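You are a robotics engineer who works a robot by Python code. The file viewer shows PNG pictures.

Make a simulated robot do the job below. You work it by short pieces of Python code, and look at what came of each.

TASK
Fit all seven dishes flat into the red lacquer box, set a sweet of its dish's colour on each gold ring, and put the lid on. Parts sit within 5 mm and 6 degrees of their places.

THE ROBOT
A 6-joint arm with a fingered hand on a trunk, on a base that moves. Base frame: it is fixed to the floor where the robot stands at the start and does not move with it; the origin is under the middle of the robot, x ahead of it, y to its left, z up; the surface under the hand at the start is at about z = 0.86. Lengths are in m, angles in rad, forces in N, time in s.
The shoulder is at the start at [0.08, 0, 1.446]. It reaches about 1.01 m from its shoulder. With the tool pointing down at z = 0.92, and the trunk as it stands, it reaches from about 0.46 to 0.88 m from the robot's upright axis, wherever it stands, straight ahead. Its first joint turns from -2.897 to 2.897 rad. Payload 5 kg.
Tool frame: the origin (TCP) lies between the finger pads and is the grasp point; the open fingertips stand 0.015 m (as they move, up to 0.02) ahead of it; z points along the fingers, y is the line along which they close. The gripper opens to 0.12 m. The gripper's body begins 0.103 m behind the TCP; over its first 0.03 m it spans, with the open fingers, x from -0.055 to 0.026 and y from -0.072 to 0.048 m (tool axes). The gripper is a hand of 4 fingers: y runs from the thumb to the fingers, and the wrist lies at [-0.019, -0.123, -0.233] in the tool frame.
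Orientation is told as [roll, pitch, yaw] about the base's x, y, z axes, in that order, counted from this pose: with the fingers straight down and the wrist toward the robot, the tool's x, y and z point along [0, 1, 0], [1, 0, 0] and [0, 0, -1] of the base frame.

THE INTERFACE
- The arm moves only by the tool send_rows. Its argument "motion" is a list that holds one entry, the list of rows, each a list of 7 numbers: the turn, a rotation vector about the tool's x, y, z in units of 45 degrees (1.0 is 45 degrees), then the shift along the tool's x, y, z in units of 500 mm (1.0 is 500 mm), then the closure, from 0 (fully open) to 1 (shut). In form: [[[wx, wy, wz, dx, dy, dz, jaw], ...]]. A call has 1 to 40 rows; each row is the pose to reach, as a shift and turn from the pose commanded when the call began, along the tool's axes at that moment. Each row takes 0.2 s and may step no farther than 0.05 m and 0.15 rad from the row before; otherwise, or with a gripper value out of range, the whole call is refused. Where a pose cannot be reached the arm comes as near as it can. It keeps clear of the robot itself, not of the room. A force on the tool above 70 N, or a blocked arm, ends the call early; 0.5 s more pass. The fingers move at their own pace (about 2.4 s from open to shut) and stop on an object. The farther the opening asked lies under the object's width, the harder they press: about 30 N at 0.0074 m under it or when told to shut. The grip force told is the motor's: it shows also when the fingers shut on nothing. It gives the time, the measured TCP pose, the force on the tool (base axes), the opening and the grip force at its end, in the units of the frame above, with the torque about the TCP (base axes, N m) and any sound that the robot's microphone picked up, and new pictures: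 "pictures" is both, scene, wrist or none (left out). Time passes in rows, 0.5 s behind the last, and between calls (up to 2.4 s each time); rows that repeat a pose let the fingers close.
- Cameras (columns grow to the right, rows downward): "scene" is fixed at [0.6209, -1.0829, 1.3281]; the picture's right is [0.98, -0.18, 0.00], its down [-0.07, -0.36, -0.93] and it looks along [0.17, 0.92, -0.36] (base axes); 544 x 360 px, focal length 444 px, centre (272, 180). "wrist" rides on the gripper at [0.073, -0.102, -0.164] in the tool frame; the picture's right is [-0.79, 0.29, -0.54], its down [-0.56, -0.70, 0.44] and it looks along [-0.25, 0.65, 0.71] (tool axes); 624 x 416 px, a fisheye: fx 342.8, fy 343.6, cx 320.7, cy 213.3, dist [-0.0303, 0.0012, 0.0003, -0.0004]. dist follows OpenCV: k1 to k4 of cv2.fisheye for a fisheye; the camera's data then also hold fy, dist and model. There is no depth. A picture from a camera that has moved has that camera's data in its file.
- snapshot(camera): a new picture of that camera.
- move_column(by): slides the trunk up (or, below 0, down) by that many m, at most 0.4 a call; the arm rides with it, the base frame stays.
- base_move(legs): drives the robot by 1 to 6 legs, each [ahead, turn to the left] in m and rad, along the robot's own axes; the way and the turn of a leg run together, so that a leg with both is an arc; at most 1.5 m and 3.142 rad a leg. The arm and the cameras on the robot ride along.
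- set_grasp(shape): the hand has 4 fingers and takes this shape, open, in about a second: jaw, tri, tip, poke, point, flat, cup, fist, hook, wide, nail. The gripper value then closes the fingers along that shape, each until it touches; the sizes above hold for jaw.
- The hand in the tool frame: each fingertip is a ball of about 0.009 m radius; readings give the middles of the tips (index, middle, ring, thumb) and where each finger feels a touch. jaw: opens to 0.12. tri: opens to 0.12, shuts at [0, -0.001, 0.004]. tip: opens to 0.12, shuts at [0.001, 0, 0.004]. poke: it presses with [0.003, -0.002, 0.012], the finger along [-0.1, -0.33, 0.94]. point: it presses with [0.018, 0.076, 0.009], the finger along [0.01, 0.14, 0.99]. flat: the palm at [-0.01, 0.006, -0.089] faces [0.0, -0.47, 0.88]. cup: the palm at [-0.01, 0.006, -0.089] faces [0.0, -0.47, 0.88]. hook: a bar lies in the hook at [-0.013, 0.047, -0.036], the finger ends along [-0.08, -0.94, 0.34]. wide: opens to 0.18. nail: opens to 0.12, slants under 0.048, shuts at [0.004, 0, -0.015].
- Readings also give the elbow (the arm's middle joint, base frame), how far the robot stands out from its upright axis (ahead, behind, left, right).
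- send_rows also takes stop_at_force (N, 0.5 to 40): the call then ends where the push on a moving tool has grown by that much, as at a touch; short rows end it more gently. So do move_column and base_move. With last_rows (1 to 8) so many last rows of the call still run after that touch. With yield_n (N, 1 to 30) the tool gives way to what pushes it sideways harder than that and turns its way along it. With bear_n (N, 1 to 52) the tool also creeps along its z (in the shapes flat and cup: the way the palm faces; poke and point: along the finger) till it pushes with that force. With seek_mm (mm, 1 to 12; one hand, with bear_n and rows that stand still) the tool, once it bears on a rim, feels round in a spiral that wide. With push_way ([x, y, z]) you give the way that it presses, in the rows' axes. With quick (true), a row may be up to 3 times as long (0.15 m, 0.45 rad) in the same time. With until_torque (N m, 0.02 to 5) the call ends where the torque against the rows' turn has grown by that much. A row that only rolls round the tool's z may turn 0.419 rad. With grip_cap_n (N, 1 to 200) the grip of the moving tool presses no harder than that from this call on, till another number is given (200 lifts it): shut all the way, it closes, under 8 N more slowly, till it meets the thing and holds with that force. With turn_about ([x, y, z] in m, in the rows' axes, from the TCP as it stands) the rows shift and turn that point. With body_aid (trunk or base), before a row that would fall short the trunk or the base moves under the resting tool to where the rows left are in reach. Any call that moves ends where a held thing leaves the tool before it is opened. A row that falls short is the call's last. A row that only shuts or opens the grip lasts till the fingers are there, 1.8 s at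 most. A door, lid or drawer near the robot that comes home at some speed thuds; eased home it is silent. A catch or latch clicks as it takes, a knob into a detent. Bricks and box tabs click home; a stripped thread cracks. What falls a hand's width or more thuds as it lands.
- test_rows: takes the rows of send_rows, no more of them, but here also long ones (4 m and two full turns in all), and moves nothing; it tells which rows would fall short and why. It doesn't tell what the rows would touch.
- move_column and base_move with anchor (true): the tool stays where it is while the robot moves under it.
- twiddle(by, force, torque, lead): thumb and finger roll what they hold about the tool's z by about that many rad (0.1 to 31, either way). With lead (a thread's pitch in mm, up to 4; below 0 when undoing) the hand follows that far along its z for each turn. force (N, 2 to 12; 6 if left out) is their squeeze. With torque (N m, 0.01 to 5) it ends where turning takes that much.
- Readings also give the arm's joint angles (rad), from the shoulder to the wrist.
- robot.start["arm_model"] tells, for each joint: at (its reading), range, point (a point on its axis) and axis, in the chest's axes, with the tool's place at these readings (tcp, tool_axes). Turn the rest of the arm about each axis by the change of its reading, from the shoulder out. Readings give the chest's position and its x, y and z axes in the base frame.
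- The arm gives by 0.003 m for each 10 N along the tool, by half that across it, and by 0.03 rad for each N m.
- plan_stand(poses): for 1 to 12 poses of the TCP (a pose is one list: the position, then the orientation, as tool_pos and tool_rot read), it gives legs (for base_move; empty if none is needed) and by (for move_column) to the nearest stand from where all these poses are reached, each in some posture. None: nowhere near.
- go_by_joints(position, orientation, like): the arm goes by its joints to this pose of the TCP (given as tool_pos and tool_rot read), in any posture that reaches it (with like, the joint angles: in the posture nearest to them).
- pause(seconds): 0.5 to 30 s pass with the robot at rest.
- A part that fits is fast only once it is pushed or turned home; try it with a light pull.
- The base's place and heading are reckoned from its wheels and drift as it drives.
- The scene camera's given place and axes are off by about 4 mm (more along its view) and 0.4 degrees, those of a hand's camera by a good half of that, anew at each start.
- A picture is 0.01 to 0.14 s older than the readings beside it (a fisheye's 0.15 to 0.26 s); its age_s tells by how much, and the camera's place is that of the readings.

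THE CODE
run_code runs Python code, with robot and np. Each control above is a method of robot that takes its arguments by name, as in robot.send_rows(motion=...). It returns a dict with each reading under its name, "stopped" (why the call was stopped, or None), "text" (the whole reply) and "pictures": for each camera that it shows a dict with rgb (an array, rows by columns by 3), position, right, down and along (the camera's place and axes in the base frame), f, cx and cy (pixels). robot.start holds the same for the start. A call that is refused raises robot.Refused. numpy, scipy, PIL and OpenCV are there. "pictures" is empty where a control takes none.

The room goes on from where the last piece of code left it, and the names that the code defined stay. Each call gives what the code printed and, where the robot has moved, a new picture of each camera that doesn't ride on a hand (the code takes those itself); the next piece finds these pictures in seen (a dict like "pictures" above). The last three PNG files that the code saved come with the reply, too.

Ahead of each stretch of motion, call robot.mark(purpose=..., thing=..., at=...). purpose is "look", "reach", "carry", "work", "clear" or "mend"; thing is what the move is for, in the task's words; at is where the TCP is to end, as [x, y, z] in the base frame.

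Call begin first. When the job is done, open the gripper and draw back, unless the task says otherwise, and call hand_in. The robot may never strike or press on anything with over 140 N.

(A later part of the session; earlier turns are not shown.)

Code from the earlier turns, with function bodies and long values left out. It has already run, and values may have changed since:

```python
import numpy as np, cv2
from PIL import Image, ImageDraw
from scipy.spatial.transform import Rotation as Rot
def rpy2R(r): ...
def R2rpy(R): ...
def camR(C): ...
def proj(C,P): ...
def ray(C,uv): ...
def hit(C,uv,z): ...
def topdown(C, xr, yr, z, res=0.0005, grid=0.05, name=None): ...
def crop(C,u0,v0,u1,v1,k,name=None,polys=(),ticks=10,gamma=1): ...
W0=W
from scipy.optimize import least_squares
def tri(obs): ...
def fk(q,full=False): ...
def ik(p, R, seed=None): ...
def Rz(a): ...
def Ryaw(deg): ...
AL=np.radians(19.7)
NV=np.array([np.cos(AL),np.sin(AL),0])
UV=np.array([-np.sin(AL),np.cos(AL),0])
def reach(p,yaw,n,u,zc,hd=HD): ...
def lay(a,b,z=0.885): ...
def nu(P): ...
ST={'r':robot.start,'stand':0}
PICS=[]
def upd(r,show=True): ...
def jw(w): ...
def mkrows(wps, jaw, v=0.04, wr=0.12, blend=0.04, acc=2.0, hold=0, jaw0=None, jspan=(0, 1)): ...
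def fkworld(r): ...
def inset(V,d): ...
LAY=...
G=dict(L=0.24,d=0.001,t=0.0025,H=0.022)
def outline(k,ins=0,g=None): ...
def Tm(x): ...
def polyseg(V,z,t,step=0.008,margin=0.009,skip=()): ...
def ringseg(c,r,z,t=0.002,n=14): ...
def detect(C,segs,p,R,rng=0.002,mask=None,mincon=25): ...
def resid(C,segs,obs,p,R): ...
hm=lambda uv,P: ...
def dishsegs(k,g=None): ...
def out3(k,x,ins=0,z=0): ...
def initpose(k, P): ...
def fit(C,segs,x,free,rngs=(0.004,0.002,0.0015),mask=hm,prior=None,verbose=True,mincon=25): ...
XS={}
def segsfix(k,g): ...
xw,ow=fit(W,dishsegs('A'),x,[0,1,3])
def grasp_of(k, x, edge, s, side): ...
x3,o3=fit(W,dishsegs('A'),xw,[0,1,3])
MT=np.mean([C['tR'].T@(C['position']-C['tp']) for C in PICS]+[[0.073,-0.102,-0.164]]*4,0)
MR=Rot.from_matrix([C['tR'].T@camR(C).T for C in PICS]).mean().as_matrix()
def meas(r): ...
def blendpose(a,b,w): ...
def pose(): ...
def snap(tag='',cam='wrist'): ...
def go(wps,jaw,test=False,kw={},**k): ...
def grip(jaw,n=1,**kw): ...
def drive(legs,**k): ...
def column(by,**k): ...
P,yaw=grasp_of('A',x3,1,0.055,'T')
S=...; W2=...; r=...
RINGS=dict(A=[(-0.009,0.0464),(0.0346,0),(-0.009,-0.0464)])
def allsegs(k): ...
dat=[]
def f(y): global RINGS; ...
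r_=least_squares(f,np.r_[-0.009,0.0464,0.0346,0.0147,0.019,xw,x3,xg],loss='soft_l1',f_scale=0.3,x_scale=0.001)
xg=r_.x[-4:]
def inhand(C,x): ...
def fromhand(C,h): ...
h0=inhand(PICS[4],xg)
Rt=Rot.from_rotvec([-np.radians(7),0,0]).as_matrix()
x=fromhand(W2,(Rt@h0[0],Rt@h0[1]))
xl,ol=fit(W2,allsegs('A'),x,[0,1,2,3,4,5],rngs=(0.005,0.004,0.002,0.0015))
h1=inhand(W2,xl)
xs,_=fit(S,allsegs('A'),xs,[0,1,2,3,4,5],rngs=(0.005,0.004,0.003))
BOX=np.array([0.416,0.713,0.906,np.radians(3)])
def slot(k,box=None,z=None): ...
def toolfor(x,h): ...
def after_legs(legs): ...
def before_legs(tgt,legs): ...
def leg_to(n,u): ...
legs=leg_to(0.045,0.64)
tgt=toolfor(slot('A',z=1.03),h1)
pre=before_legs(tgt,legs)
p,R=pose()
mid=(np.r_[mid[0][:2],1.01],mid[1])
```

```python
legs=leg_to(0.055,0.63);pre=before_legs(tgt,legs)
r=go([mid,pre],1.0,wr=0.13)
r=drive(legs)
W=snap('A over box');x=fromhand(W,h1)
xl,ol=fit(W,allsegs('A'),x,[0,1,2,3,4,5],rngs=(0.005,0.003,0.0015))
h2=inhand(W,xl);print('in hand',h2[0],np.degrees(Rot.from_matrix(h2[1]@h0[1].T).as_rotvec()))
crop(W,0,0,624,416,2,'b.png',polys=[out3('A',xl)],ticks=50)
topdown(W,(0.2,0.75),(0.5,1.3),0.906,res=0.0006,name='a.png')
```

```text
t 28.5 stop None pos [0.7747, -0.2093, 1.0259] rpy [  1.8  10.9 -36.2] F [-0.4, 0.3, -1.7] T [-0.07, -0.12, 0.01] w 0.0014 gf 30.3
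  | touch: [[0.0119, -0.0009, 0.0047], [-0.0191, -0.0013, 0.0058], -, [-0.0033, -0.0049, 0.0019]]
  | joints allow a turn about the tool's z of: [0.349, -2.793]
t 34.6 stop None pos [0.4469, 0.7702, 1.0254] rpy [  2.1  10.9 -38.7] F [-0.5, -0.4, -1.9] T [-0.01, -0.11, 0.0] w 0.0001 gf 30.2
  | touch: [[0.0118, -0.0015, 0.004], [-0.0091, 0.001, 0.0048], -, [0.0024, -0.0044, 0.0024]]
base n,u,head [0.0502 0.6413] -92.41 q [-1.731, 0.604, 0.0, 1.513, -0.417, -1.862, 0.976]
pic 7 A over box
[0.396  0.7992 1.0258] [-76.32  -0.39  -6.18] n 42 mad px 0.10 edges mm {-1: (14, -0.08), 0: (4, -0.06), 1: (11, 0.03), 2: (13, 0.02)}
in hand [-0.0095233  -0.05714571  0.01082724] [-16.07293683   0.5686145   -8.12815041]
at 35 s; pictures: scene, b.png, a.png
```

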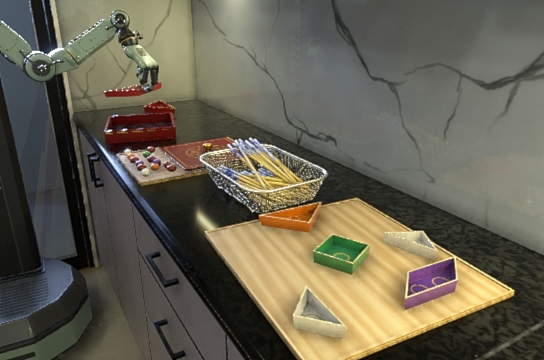

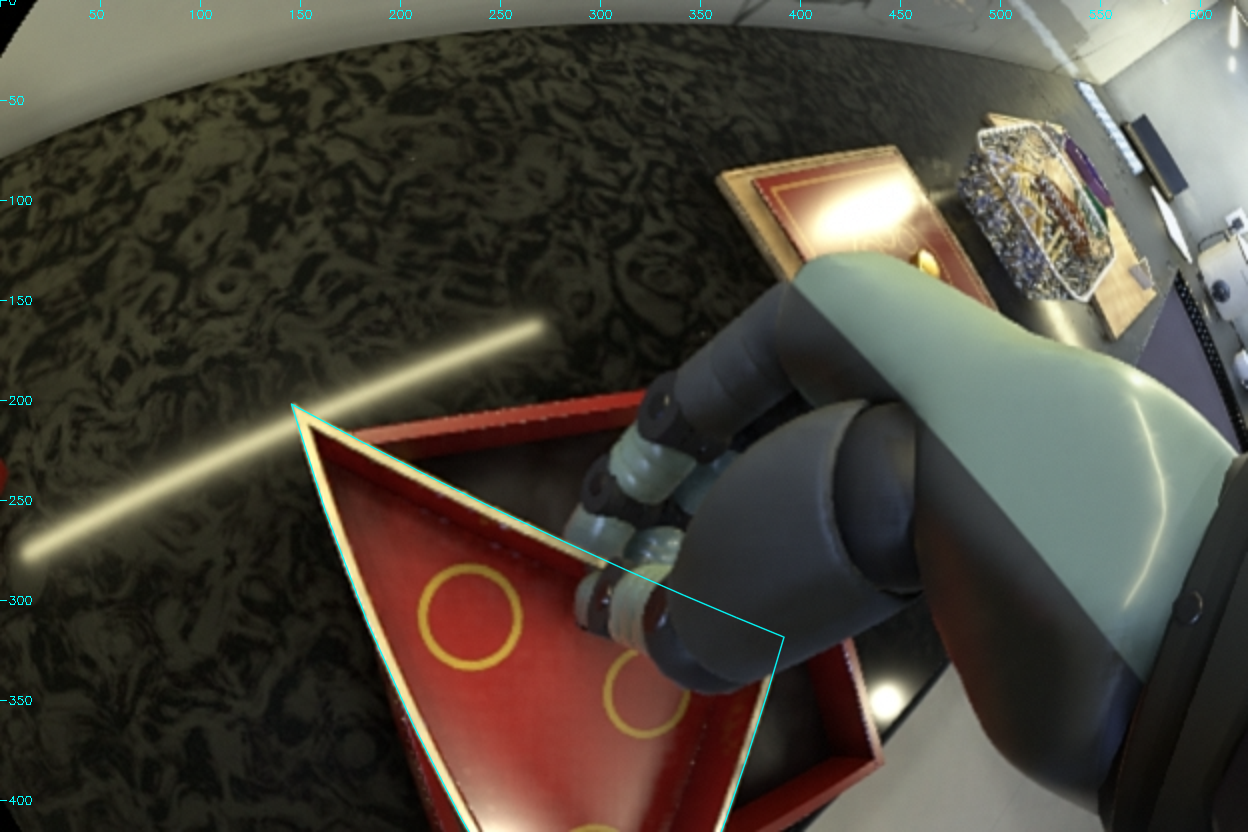

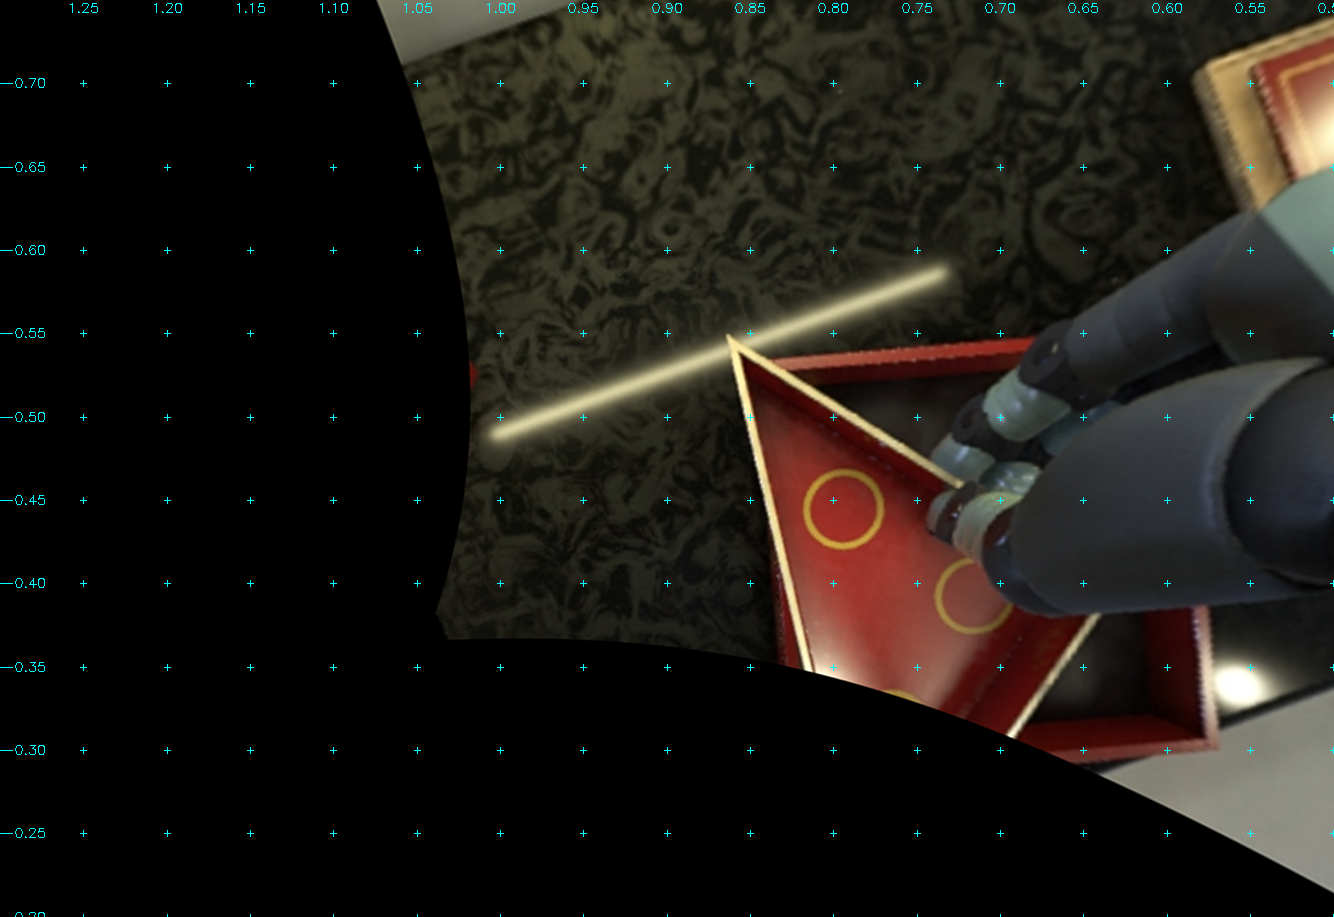

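```python
W=snap('A over box 2')
xl2,ol=fit(W,allsegs('A'),xl,[0,1,2,3,4,5],rngs=(0.003,0.0015))
print(ST['r']['fingertips'])
crop(W,160,180,340,245,8,'a.png',gamma=0.7)
crop(W,345,305,465,416,10,'b.png',gamma=0.7)
crop(W0,0,200,110,416,6,'c.png',gamma=0.7)
```

```text
pic 8 A over box 2
[0.396  0.7992 1.0257] [-76.33  -0.41  -6.28] n 42 mad px 0.07 edges mm {-1: (14, -0.06), 0: (4, -0.05), 1: (11, 0.02), 2: (13, 0.03)}
[[0.0121, 0.0035, 0.0036], [-0.0076, 0.0071, 0.0044], [-0.0334, -0.0047, -0.0777], [0.0006, -0.0113, 0.0035]]
at 35 s; pictures: a.png, b.png, c.png
```

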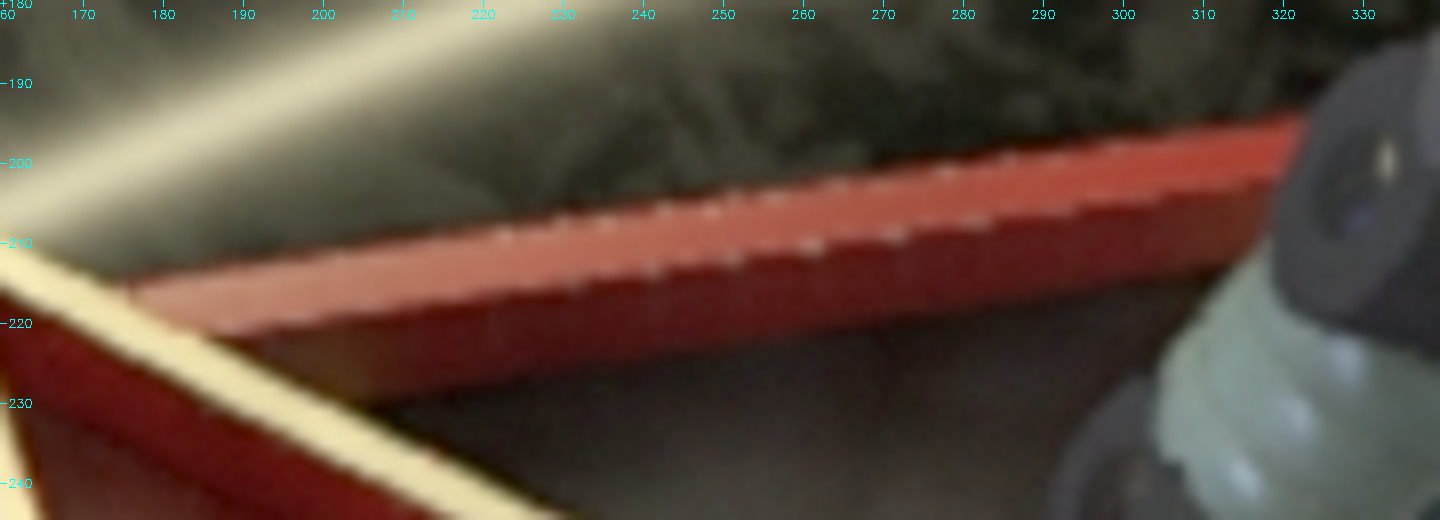

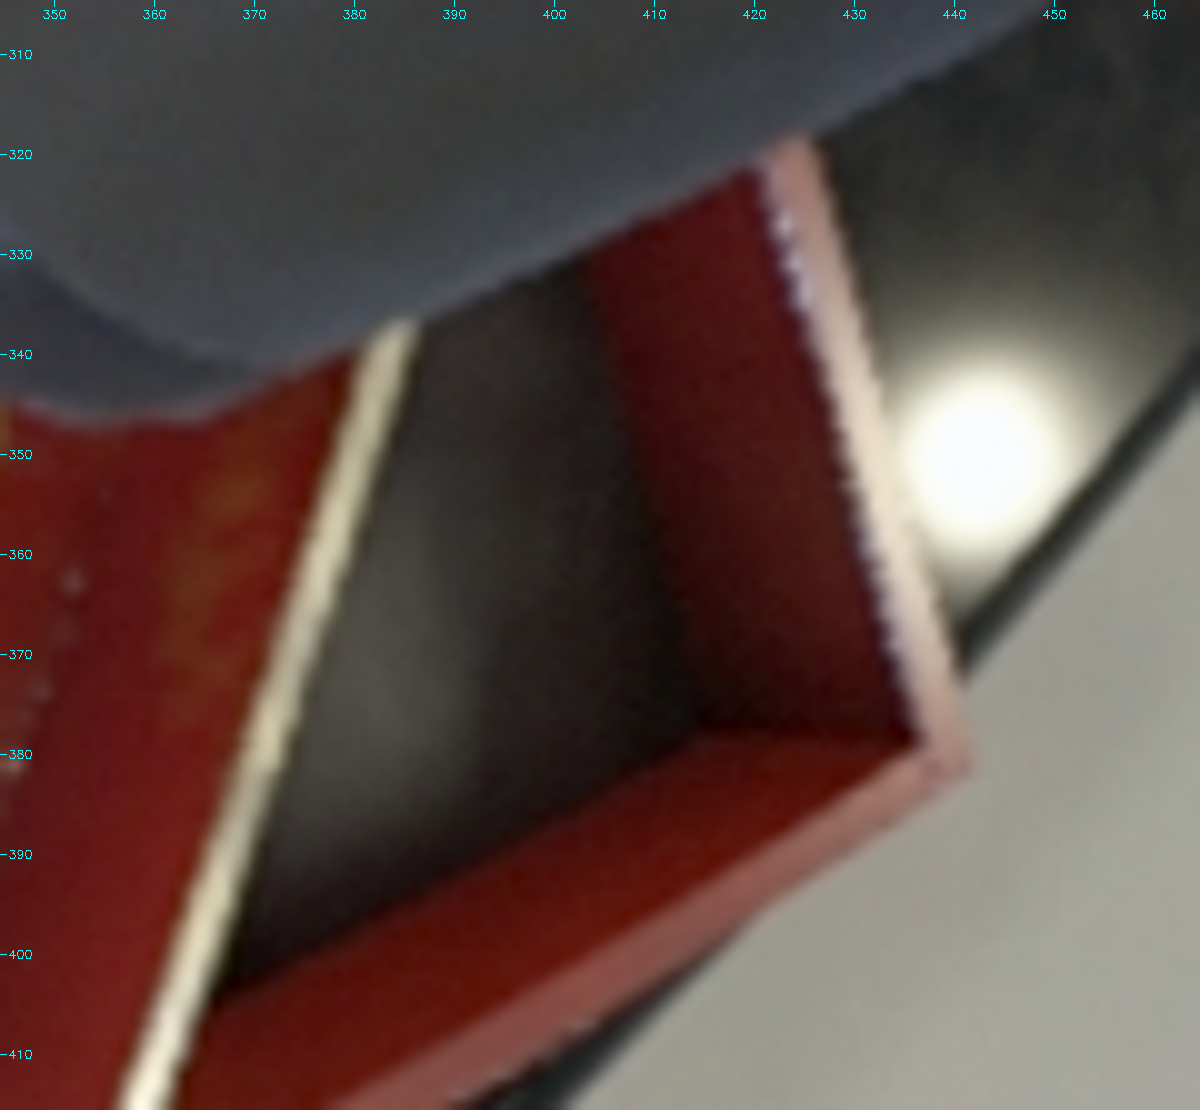

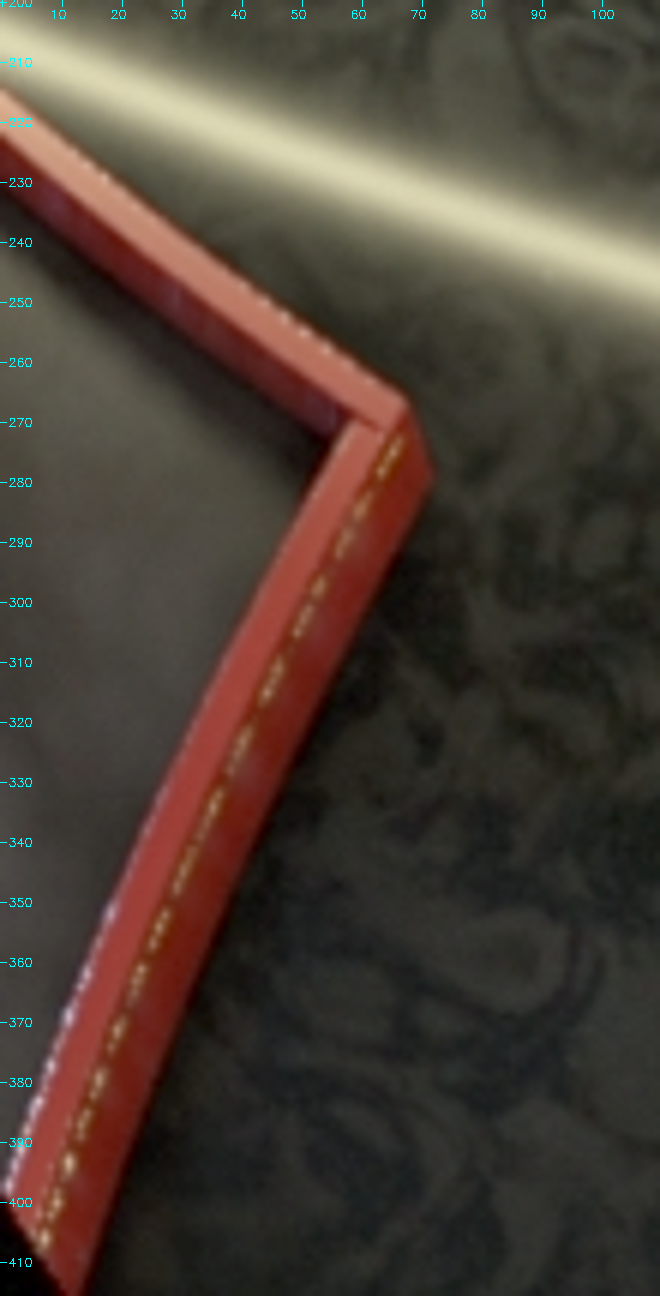

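```python
G['Li']=0.243;G['bt']=0.006;G['bz']=0.906
def boxV(off=0): h=G['Li']/2+off; return np.array([(-h,-h),(h,-h),(h,h),(-h,h)])
def boxsegs(): return polyseg(boxV(G['bt']/2),0,G['bt'],step=0.008,margin=0.009)
def box3(x,off=0,z=0): p,R=Tm(x);V=boxV(off);return p+np.c_[V,np.full(4,z)]@R.T
def heldmask(C,k,x):
    pts=np.vstack([out3(k,x,-0.002),out3(k,x,-0.002,-G['H'])]);q=[]
    for a in pts:
        for b in pts:
            q+= [a*(1-t)+b*t for t in (0,.25,.5)]
    hull=cv2.convexHull(proj(C,np.array(q)).astype(np.float32))
    return lambda uv,P: hm(uv,P) or cv2.pointPolygonTest(hull,(float(uv[0]),float(uv[1])),True)>=-4
for z in (0.900,0.906,0.912):
    a=hit(W,np.array([(436.7,379.2),(377.5,415.3),(420.3,321.5),(187,221.7),(319,202)]),z);print(z,np.round(a[:,:2],4).tolist())
    e=a[4]-a[3];e/=np.linalg.norm(e);print('  width',abs(np.cross(e,a[0]-a[3])[2]),np.degrees(np.arctan2(e[1],e[0])), 'W0 corner',hit(W0,np.array([57.,269.3]),z))
P=hit(W,np.array([436.7,379.2]),0.906);print('depth',least_squares(lambda h:proj(W,P-[0,0,h[0]])-(414.7,378.2),[0.03]).x)
xb=np.array([0.4175,0.7035,0.906,np.radians(3.5)])
mk=heldmask(W,'A',xl2)
xb,ob=fit(W,boxsegs(),xb,[0,1,3],rngs=(0.006,0.003),mask=mk)
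xb2,ob=fit(W,boxsegs(),xb,[0,1,2,3],rngs=(0.003,0.002),mask=mk)
crop(W,100,150,500,416,3,'b.png',polys=[box3(xb2),box3(xb2,0.006),box3(xb2,0,-0.04)],ticks=50,gamma=0.7)
```

```text
0.9 [[0.3044, 0.5715], [0.2962, 0.6679], [0.3841, 0.5794], [0.5296, 0.8256], [0.5415, 0.6818]]
  width 0.24544643054553672 -85.27595822844496 W0 corner [0.54208625 0.60134974 0.9       ]
0.906 [[0.3069, 0.5772], [0.299, 0.6717], [0.3851, 0.5849], [0.5278, 0.8264], [0.5395, 0.6854]]
  width 0.24067930722544906 -85.27595822844496 W0 corner [0.54115161 0.59946966 0.906     ]
0.912 [[0.3095, 0.5829], [0.3017, 0.6756], [0.3861, 0.5905], [0.526, 0.8272], [0.5374, 0.689]]
  width 0.2359121839053614 -85.27595822844496 W0 corner [0.54021697 0.59758957 0.912     ]
depth [0.04074662]
[0.4177 0.707  0.906 ] [4.82] n 25 mad px 0.15 edges mm {0: (6, -0.01), 1: (15, 0.03), 3: (4, -0.01)}
[0.4175 0.7067 0.9062] [4.77] n 28 mad px 0.17 edges mm {0: (7, 0.0), 1: (16, 0.01), 3: (5, -0.06)}
at 35 s; pictures: b.png
```

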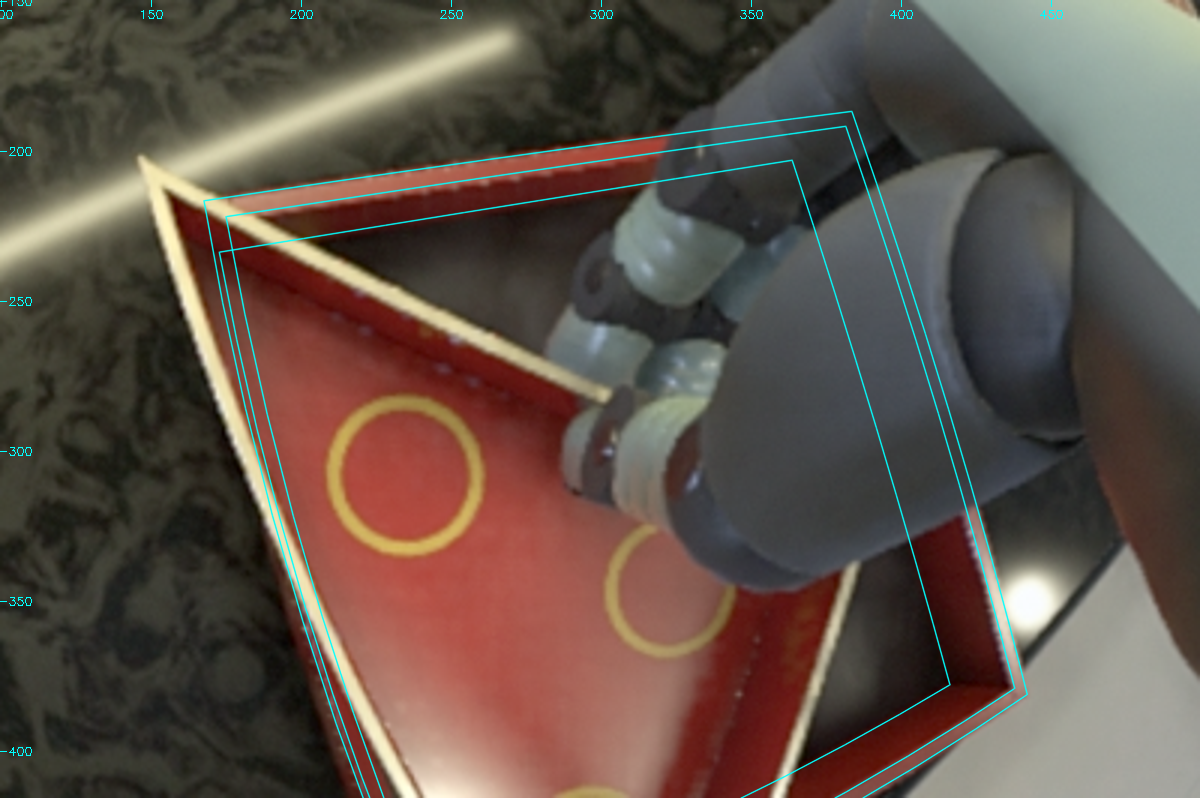

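```python
G['Li']=0.241;G['bt']=0.008
xb,ob=fit(W,boxsegs(),xb,[0,1,2,3],rngs=(0.003,0.002),mask=mk)
BOX=xb.copy();h2=inhand(W,xl2)
def held(k,h,tag,rngs=(0.005,0.003,0.0015)):
    W=snap(tag);x,o=fit(W,allsegs(k),fromhand(W,h),[0,1,2,3,4,5],rngs=rngs);h=inhand(W,x)
    print('  in hand',np.round(h[0],4),np.round(np.degrees(Rot.from_matrix(h[1]).as_euler('xyz')),1));return W,x,h
xt=slot('A',z=0.943);xt[1]-=0.003
tgt=toolfor(xt,h2);print(tgt[0],np.degrees(R2rpy(tgt[1])))
robot.mark(purpose='carry',thing='large red dish',at=[float(v) for v in toolfor(slot('A'),h2)[0]])
r=go([tgt],1.0,v=0.02,wr=0.05,hold=1);print(r['fingertips'])
W,xl,h3=held('A',h2,'A low')
mk=heldmask(W,'A',xl)
xb,ob=fit(W,boxsegs(),BOX,[0,1,3],rngs=(0.004,0.002),mask=mk)
xb2,ob=fit(W,boxsegs(),xb,[0,1,2,3],rngs=(0.002,),mask=mk)
crop(W,50,100,500,416,3,'b.png',polys=[out3('A',xl),box3(xb),box3(xb,0.008)],ticks=50,gamma=0.7)
```

```text
[0.4171 0.7059 0.9052] [4.65] n 24 mad px 0.05 edges mm {0: (6, 0.04), 1: (15, -0.0), 3: (3, -0.03)}
[0.45619264 0.74566415 0.93737524] [ -1.70131064  16.07417418 -48.65498327]
t 36.7 stop None pos [0.4552, 0.746, 0.9376] rpy [ -1.6  15.7 -48.6] F [-0.2, -0.1, -0.9] T [-0.07, -0.16, 0.01] w 0.0008 gf 30.6
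  | touch: [[0.0085, 0.0056, 0.0053], [-0.0093, -0.0039, 0.0032], -, [0.0067, 0.0007, 0.0013]]
  | joints allow a turn about the tool's z of: [0.698, -2.443]
[[0.0061, 0.0103, 0.0049], [-0.0115, 0.0014, 0.0015], [-0.0334, -0.0047, -0.0777], [0.0104, -0.0043, 0.0009]]
pic 9 A low
[0.4159 0.8062 1.0971] [-86.99  42.43   3.07] n 2 mad px 0.00 edges mm {2: (2, -0.0)}
  in hand [ 0.0062 -0.1124 -0.1337] [-168.1  -30.4  121.2]
numpy/_core/fromnumeric.py:3860: RuntimeWarning: Mean of empty slice.
  return _methods._mean(a, axis=axis, dtype=dtype,
numpy/_core/_methods.py:144: RuntimeWarning: invalid value encountered in scalar divide
  ret = ret.dtype.type(ret / rcount)
[0.4173 0.703  0.9052] [4.67] n 0 mad px nan edges mm {}
[0.4173 0.703  0.9052] [4.67] n 0 mad px nan edges mm {}
at 37 s; pictures: scene, b.png
```

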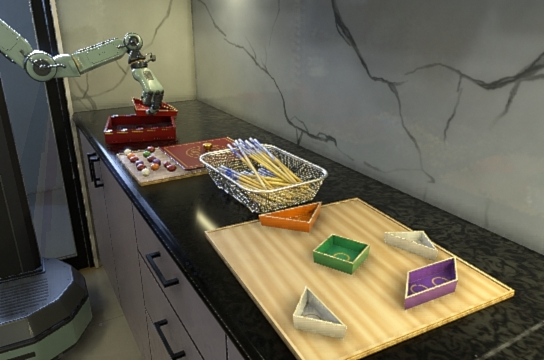

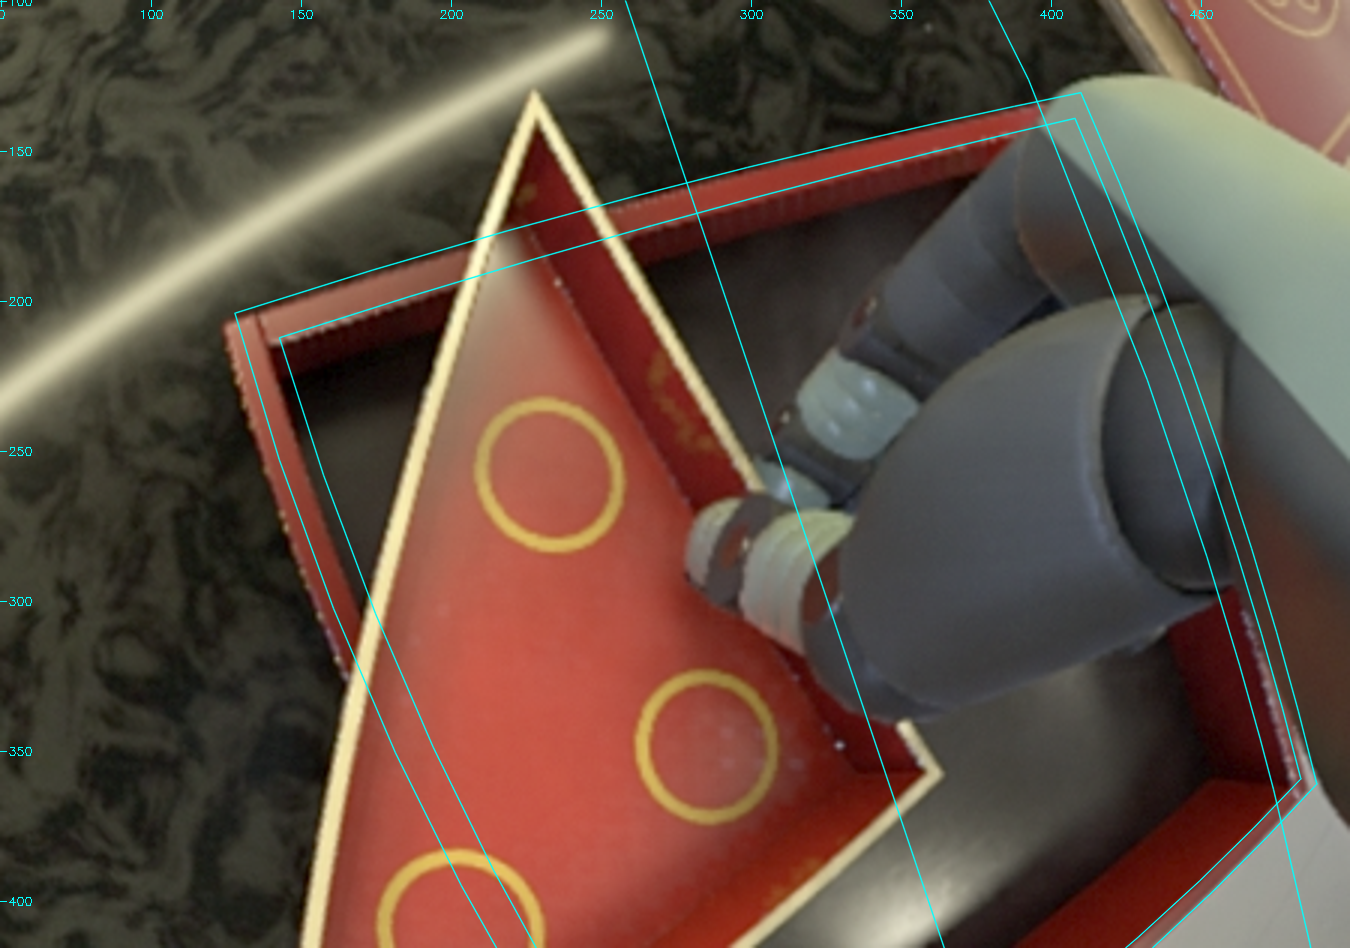

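```python
def pnp(C,Pobj,uv,x0):
    def f(x): p,R=Tm(x);return (proj(C,p+np.array(Pobj)@R.T)-uv).ravel()
    r=least_squares(f,x0,x_scale=0.01);print('pnp res',np.round(abs(r.fun).max(),2));return r.x
V=outline('A');RA=RINGS['A']
x=pnp(W,[[*V[2],0],[*V[1],0],[*RA[0],-G['D']],[*RA[1],-G['D']],[*RA[2],-G['D']]],[(228,129.5),(363.5,357),(233,258),(285,348.5),(203,410)],fromhand(W,h2))
xl,ol=fit(W,allsegs('A'),x,[0,1,2,3,4,5],rngs=(0.003,0.0015));h3=inhand(W,xl)
print('in hand',h3[0],np.degrees(Rot.from_matrix(h3[1]@h0[1].T).as_rotvec()))
print('bottom corners',out3('A',xl,0,-G['H']))
mk=heldmask(W,'A',xl)
xb,ob=fit(W,boxsegs(),BOX,[0,1,3],rngs=(0.004,0.002),mask=mk)
xb2,ob=fit(W,boxsegs(),xb,[0,1,2,3],rngs=(0.002,),mask=mk)
print(box3(xb))
S=snap('A low',cam='scene');crop(S,90,40,200,150,9,'a.png')
Image.fromarray(np.hstack([crop(PICS[i],250,190,400,360,3,ticks=0) for i in (5,8,9)])).save('b.png')
```

```text
pnp res 0.74
[0.4446 0.8011 0.9477] [-122.92    6.43    7.66] n 61 mad px 0.07 edges mm {-1: (28, 0.01), 0: (4, 0.02), 1: (10, 0.01), 2: (19, 0.02)}
in hand [ 0.02838322 -0.04951544  0.00310618] [-5.87219603  1.78154413 29.42313405]
bottom corners [[0.36526711 0.89932348 0.94472393]
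 [0.39854626 0.73799912 0.92192514]
 [0.55996485 0.77380516 0.90418251]]
[0.4158 0.7064 0.9052] [4.72] n 25 mad px 0.15 edges mm {1: (18, 0.02), 2: (7, -0.02)}
[0.3644 0.7034 1.1218] [4.72] n 25 mad px 0.00 edges mm {1: (18, -0.0), 2: (7, 0.0)}
[[0.30558839 0.57643667 0.90516893]
 [0.54577032 0.59627703 0.90516893]
 [0.52592996 0.83645896 0.90516893]
 [0.28574803 0.8166186  0.90516893]]
pic 10 A low
at 37 s; pictures: a.png, b.png
```

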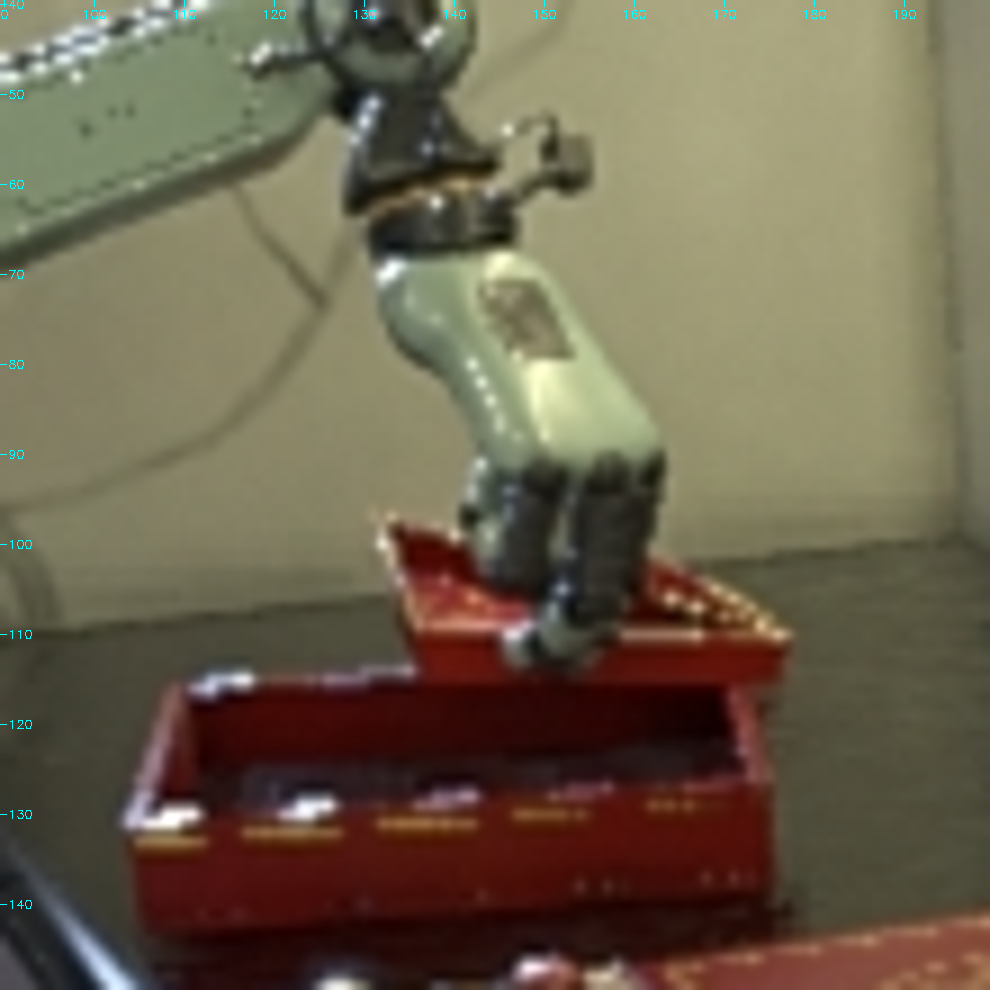

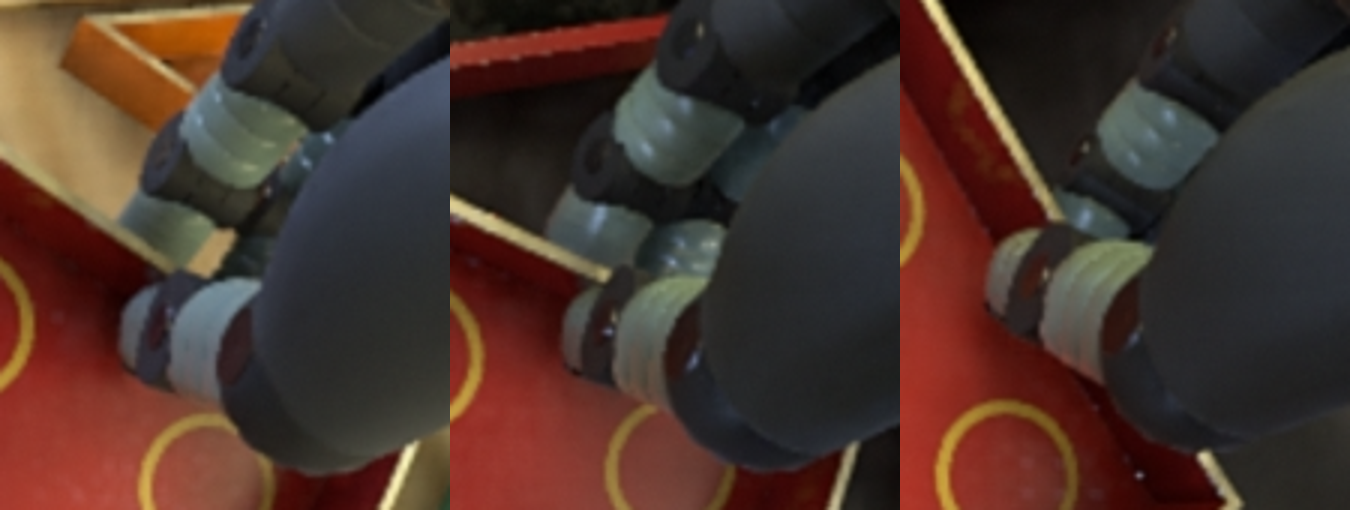

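```python
BOX=np.array([0.4160,0.7063,0.9055,np.radians(4.7)])
robot.mark(purpose='mend',thing='large red dish',at=[0.40,0.625,0.89])
p,R=pose()
yawd=np.radians(-124)
xt=np.array([BOX[0]+0.039*np.cos(yawd),BOX[1]+0.039*np.sin(yawd),0.95,yawd])
hh=(h3[0],h3[1]);tgt=toolfor(xt,hh);tgt=(tgt[0],blendpose((p,R),tgt,0.6)[1]);print(tgt[0],np.degrees(R2rpy(tgt[1])))
r=go([(p+[-0.005,-0.005,0.014],R),tgt],1.0,v=0.025,wr=0.05,blend=0.015);print(r['fingertips'])
W=snap('A mid');crop(W,0,50,624,416,2,'b.png',polys=[out3('A',fromhand(W,h3)),box3(BOX),box3(BOX,0.008)],ticks=50,gamma=0.7)
```

```text
[0.40486124 0.61785093 0.94797112] [ -0.75003174   9.96782879 -49.1020837 ]
t 38.7 stop None pos [0.4053, 0.6188, 0.9471] rpy [ -1.   10.1 -49.2] F [-0.9, 0.1, -2.7] T [-0.11, -0.03, -0.02] w 0.0001 gf 30.1
  | touch: [[0.0086, 0.0058, 0.0048], [-0.0078, -0.0037, 0.0025], -, [0.0057, 0.0012, 0.0008]]
  | joints allow a turn about the tool's z of: [0.349, -2.793]
[[0.0077, 0.0101, 0.0057], [-0.0112, 0.0031, 0.0028], [-0.0334, -0.0047, -0.0777], [0.009, -0.0051, 0.001]]
pic 11 A mid
at 39 s; pictures: scene, b.png
```

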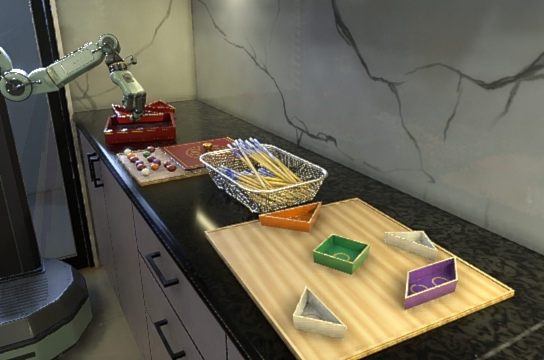

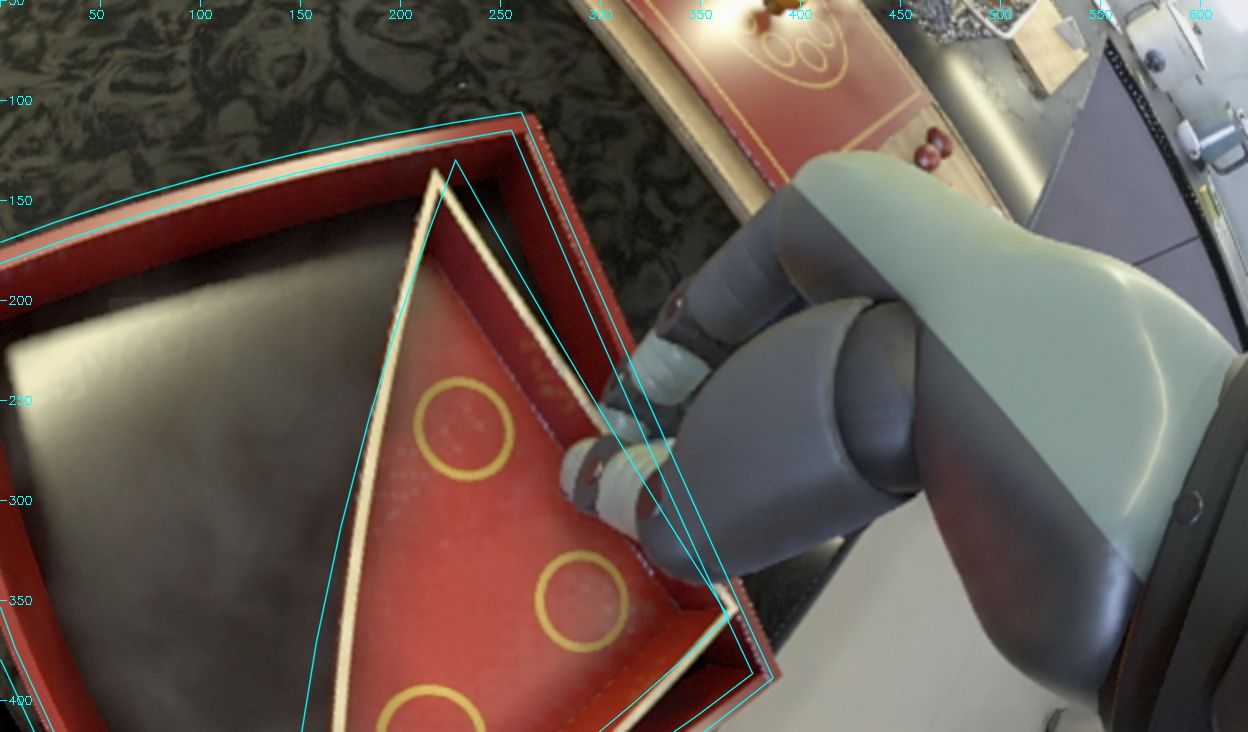

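```python
x=pnp(W,[[*V[2],0],[*V[1],0],[*RA[0],-G['D']],[*RA[1],-G['D']],[*RA[2],-G['D']]],[(217.5,134),(369,353),(231.5,264),(290.5,350.5),(215,420)],fromhand(W,h3))
xl,ol=fit(W,allsegs('A'),x,[0,1,2,3,4,5],rngs=(0.003,0.0015));h4=inhand(W,xl)
print('in hand',h4[0],np.degrees(Rot.from_matrix(h4[1]@h0[1].T).as_rotvec()))
mk=heldmask(W,'A',xl)
xb,ob=fit(W,boxsegs(),BOX+[-0.002,-0.002,0,0],[0,1,3],rngs=(0.005,0.002),mask=mk)
xb2,ob=fit(W,boxsegs(),xb,[0,1,2,3],rngs=(0.002,),mask=mk)
def inbox(P,b=None):
    p,R=Tm(BOX if b is None else b);return (np.array(P)-p)@R
print(np.round(inbox(out3('A',xl,0,-G['H']),xb),4),inbox(pose()[0],xb))
```

```text
pnp res 0.77
[0.3896 0.672  0.9535] [-119.1     3.47    3.63] n 57 mad px 0.07 edges mm {-1: (25, -0.02), 0: (3, 0.04), 1: (11, 0.07), 2: (18, -0.0)}
in hand [ 0.02384186 -0.05133737  0.00266592] [-4.86019078  1.59471132 24.93536671]
[0.414  0.7009 0.9055] [4.92] n 39 mad px 0.09 edges mm {0: (12, -0.0), 1: (25, 0.0), 2: (2, -0.32)}
[0.4142 0.7008 0.9051] [4.9] n 39 mad px 0.10 edges mm {0: (12, 0.03), 1: (25, -0.01), 2: (2, -0.0)}
[[-0.1035  0.0727  0.0345]
 [-0.0722 -0.0902  0.0219]
 [ 0.0908 -0.0582  0.0145]] [-0.01603106 -0.0820264   0.04211095]
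at 39 s; pictures: none, as the robot has not moved
```

```python
def texreg(Ca,Cb,xr,yr,z=0.86):
    a=topdown(Ca,xr,yr,z,res=0.0005,grid=0).astype(np.float32).mean(2);b=topdown(Cb,xr,yr,z,res=0.0005,grid=0).astype(np.float32).mean(2)
    hp=lambda m:cv2.GaussianBlur(np.log(m+5),(0,0),1.5)-cv2.GaussianBlur(np.log(m+5),(0,0),8)
    a=hp(a);b=hp(b);m=30
    res=cv2.matchTemplate(b,a[m:-m,m:-m],cv2.TM_CCOEFF_NORMED);i,j=np.unravel_index(res.argmax(),res.shape)
    return -(i-m)*0.5,-(j-m)*0.5,round(float(res.max()),2)
for a,b in ((8,9),(8,11),(9,11),(0,11),(0,8)):
    print(a,b,[texreg(PICS[a],PICS[b],(0.58,0.70),(0.58,0.70),z) for z in (0.855,0.86,0.865)])
for i in (7,9,11): C=PICS[i];print(i,C['tp'],C['raw'][0],C['meas'][0])
```

```text
8 9 [(np.float64(-2.0), np.float64(1.5), 0.96), (np.float64(-2.0), np.float64(2.0), 0.96), (np.float64(-2.0), np.float64(2.5), 0.95)]
8 11 [(np.float64(-1.5), np.float64(-5.0), 0.95), (np.float64(-2.5), np.float64(-7.0), 0.94), (np.float64(-4.0), np.float64(-8.5), 0.95)]
9 11 [(np.float64(0.5), np.float64(-7.0), 0.95), (np.float64(-0.5), np.float64(-9.0), 0.95), (np.float64(-2.0), np.float64(-11.0), 0.95)]
0 11 [(np.float64(4.0), np.float64(-11.0), 0.74), (np.float64(1.0), np.float64(-7.0), 0.77), (np.float64(-2.0), np.float64(-3.5), 0.78)]
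0 8 [(np.float64(5.0), np.float64(-5.5), 0.75), (np.float64(3.5), np.float64(-0.5), 0.77), (np.float64(2.0), np.float64(5.0), 0.79)]
7 [0.44713081 0.76988375 1.02587088] [0.44736533 0.7695624  1.02634935] [0.4469 0.7702 1.0254]
9 [0.45555963 0.74589657 0.93793766] [0.45449811 0.74631352 0.93950515] [0.4552 0.746  0.9376]
11 [0.4050175  0.61780271 0.94761095] [0.40509548 0.61674841 0.94729798] [0.4053 0.6188 0.9471]
at 39 s; pictures: none, as the robot has not moved
```

```python
BOX=xb.copy()
xt=np.array([xl[0]+0.003,xl[1]+0.008,0.886,xl[3]])
tgt=toolfor(xt,h4);p,R=pose();print(tgt[0],np.degrees(R2rpy(tgt[1])))
r=go([(np.r_[tgt[0][:2],0.925],tgt[1]),tgt],1.0,v=0.012,wr=0.05,blend=0.01,kw=dict(stop_at_force=6));print(r['fingertips'])
W,xl,h5=held('A',h4,'A down')
crop(W,0,50,624,416,2,'b.png',polys=[out3('A',xl),box3(BOX),box3(BOX,0.008)],ticks=50,gamma=0.7)
```

```text
[0.40825787 0.62557279 0.88434776] [ -0.41032928   5.00411938 -49.05484564]
t 40.4 stop stopped in row 4: the force on the tool changed by as much as was asked; the commanded pose now lies on the row's line, as far along as the tool got pos [0.4069, 0.627, 0.9339] rpy [ -0.5   6.3 -49.4] F [-1.4, 1.8, -0.1] T [-0.1, -0.02, -0.13] w 0.0 gf 30.0
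  | touch: [[0.0078, -0.0064, 0.0009], [-0.0135, 0.0025, 0.0055], -, [-0.0125, -0.0003, 0.0009]]
  | joints allow a turn about the tool's z of: [0.524, -2.967]
  | stopped in row 4: the force on the tool changed by as much as was asked; the commanded pose now lies on the row's line, as far along as the tool got
[[0.0104, -0.001, 0.0025], [-0.0119, 0.0094, 0.0049], [-0.0334, -0.0047, -0.0777], [-0.0161, -0.0063, 0.0003]]
pic 12 A down
[0.3904 0.6812 0.9359] [-119.44    0.97    0.91] n 2 mad px 0.00 edges mm {-1: (2, 0.0)}
  in hand [ 0.0233 -0.0524  0.003 ] [-175.2    1.3  160.1]
at 40 s; pictures: scene, b.png
```

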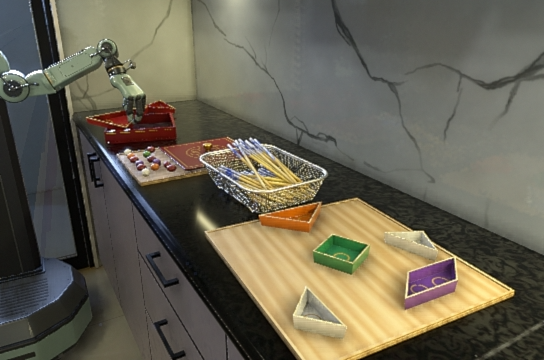

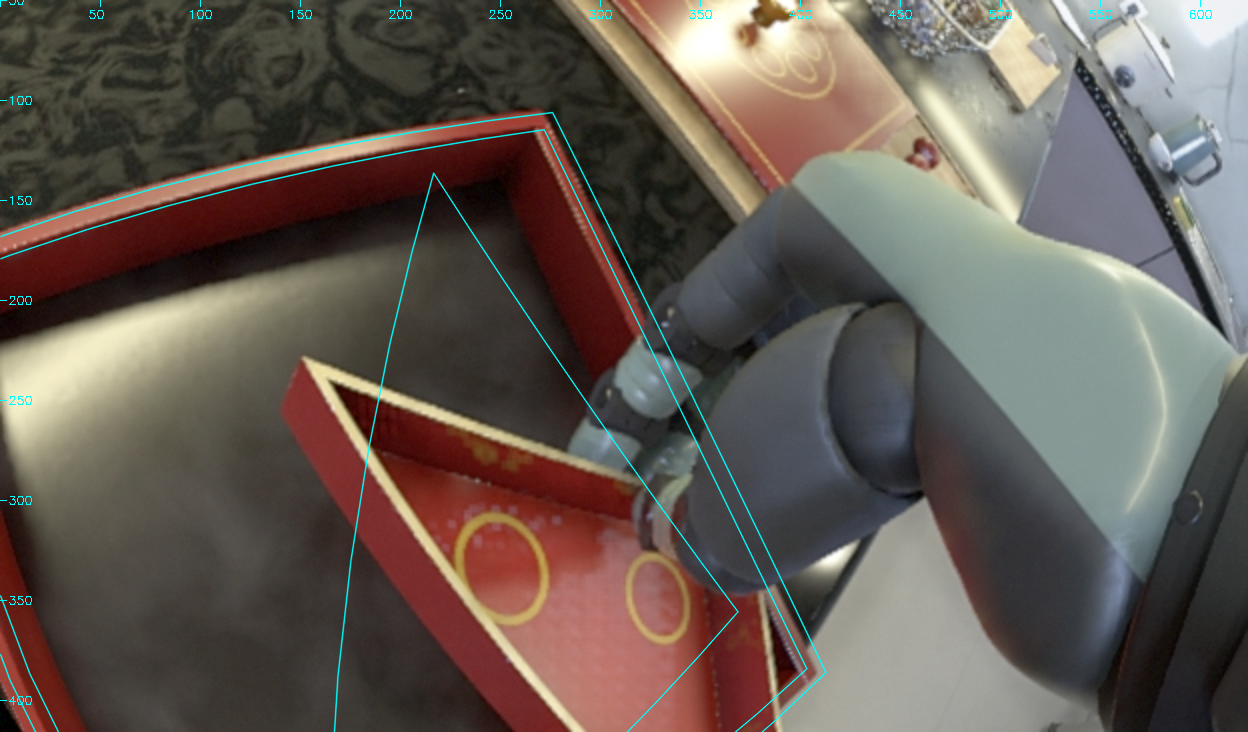

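```python
x=pnp(W,[[*V[2],0],[*V[2],-G['H']],[*RA[0],-G['D']],[*RA[1],-G['D']]],[(151,227.5),(141,251),(250.5,333.5),(328.7,348.5)],fromhand(W,h2))
xl,ol=fit(W,allsegs('A'),x,[0,1,2,3,4,5],rngs=(0.004,0.003,0.0015));h5=inhand(W,xl)
print('in hand',h5[0],np.degrees(Rot.from_matrix(h5[1]@h0[1].T).as_rotvec()))
mk=heldmask(W,'A',xl)
xb,ob=fit(W,boxsegs(),BOX+[0,0.003,0,0],[0,1,3],rngs=(0.005,0.002),mask=mk)
print(np.round(inbox(out3('A',xl,0,-G['H']),xb),4),inbox(pose()[0],xb))
S=snap('A',cam='scene');crop(S,70,60,200,150,9,'a.png')
crop(W,100,180,450,416,4,'b.png',polys=[out3('A',xl)],ticks=50,gamma=0.7)
print(ST['r']['text'])
```

```text
pnp res 2.35
[0.3521 0.6472 0.9425] [-72.49  19.64   0.89] n 38 mad px 0.06 edges mm {-1: (11, -0.01), 0: (4, 0.02), 1: (12, 0.03), 2: (11, 0.01)}
in hand [-0.02793794 -0.05215565 -0.0031928 ] [  6.68904064  14.24817554 -22.57164433]
[0.4152 0.7056 0.9055] [5.06] n 37 mad px 0.11 edges mm {0: (12, -0.11), 1: (25, 0.0)}
[[-0.191  -0.0321  0.0164]
 [-0.0506 -0.1167 -0.0116]
 [ 0.0385  0.0151  0.0368]] [-0.01544824 -0.07826968  0.02784478]
pic 13 A
t: 40.4
tool_pos: [0.4069, 0.627, 0.9339]
tool_rot: [-0.008, 0.11, -0.862]
wrist_force: [-1.4, 1.8, -0.1]
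ft_torque: [-0.1, -0.02, -0.13]
grip_width: 0.0
grip_force: 30.0
shape: tri
fingertips: [[0.0104, -0.001, 0.0025], [-0.0119, 0.0094, 0.0049], [-0.0334, -0.0047, -0.0777], [-0.0161, -0.0063, 0.0003]]
touch: [[0.0078, -0.0064, 0.0009], [-0.0135, 0.0025, 0.0055], -, [-0.0125, -0.0003, 0.0009]]
joint angles: [-1.567, 0.339, 0.0, 1.655, -0.496, -1.742, 1.004]
elbow: [0.0194, 0.5924, 1.0718]
joints allow a turn about the tool's z of: [0.524, -2.967]
trunk travel left (down, up): [-0.725, 0.115]
robot x, y, heading: [-0.1689, 0.6206, -1.269]
stands out: [0.296, 0.296, 0.602, 0.338]
chest position: [-0.1706, 0.6212, 1.4441]
chest axes: [[0.2929, -0.9561, 0.0006], [0.9561, 0.2929, 0.0003], [-0.0005, 0.0005, 1.0]]
stopped in row 4: the force on the tool changed by as much as was asked; the commanded pose now lies on the row's line, as far along as the tool got
at 40 s; pictures: a.png, b.png
```

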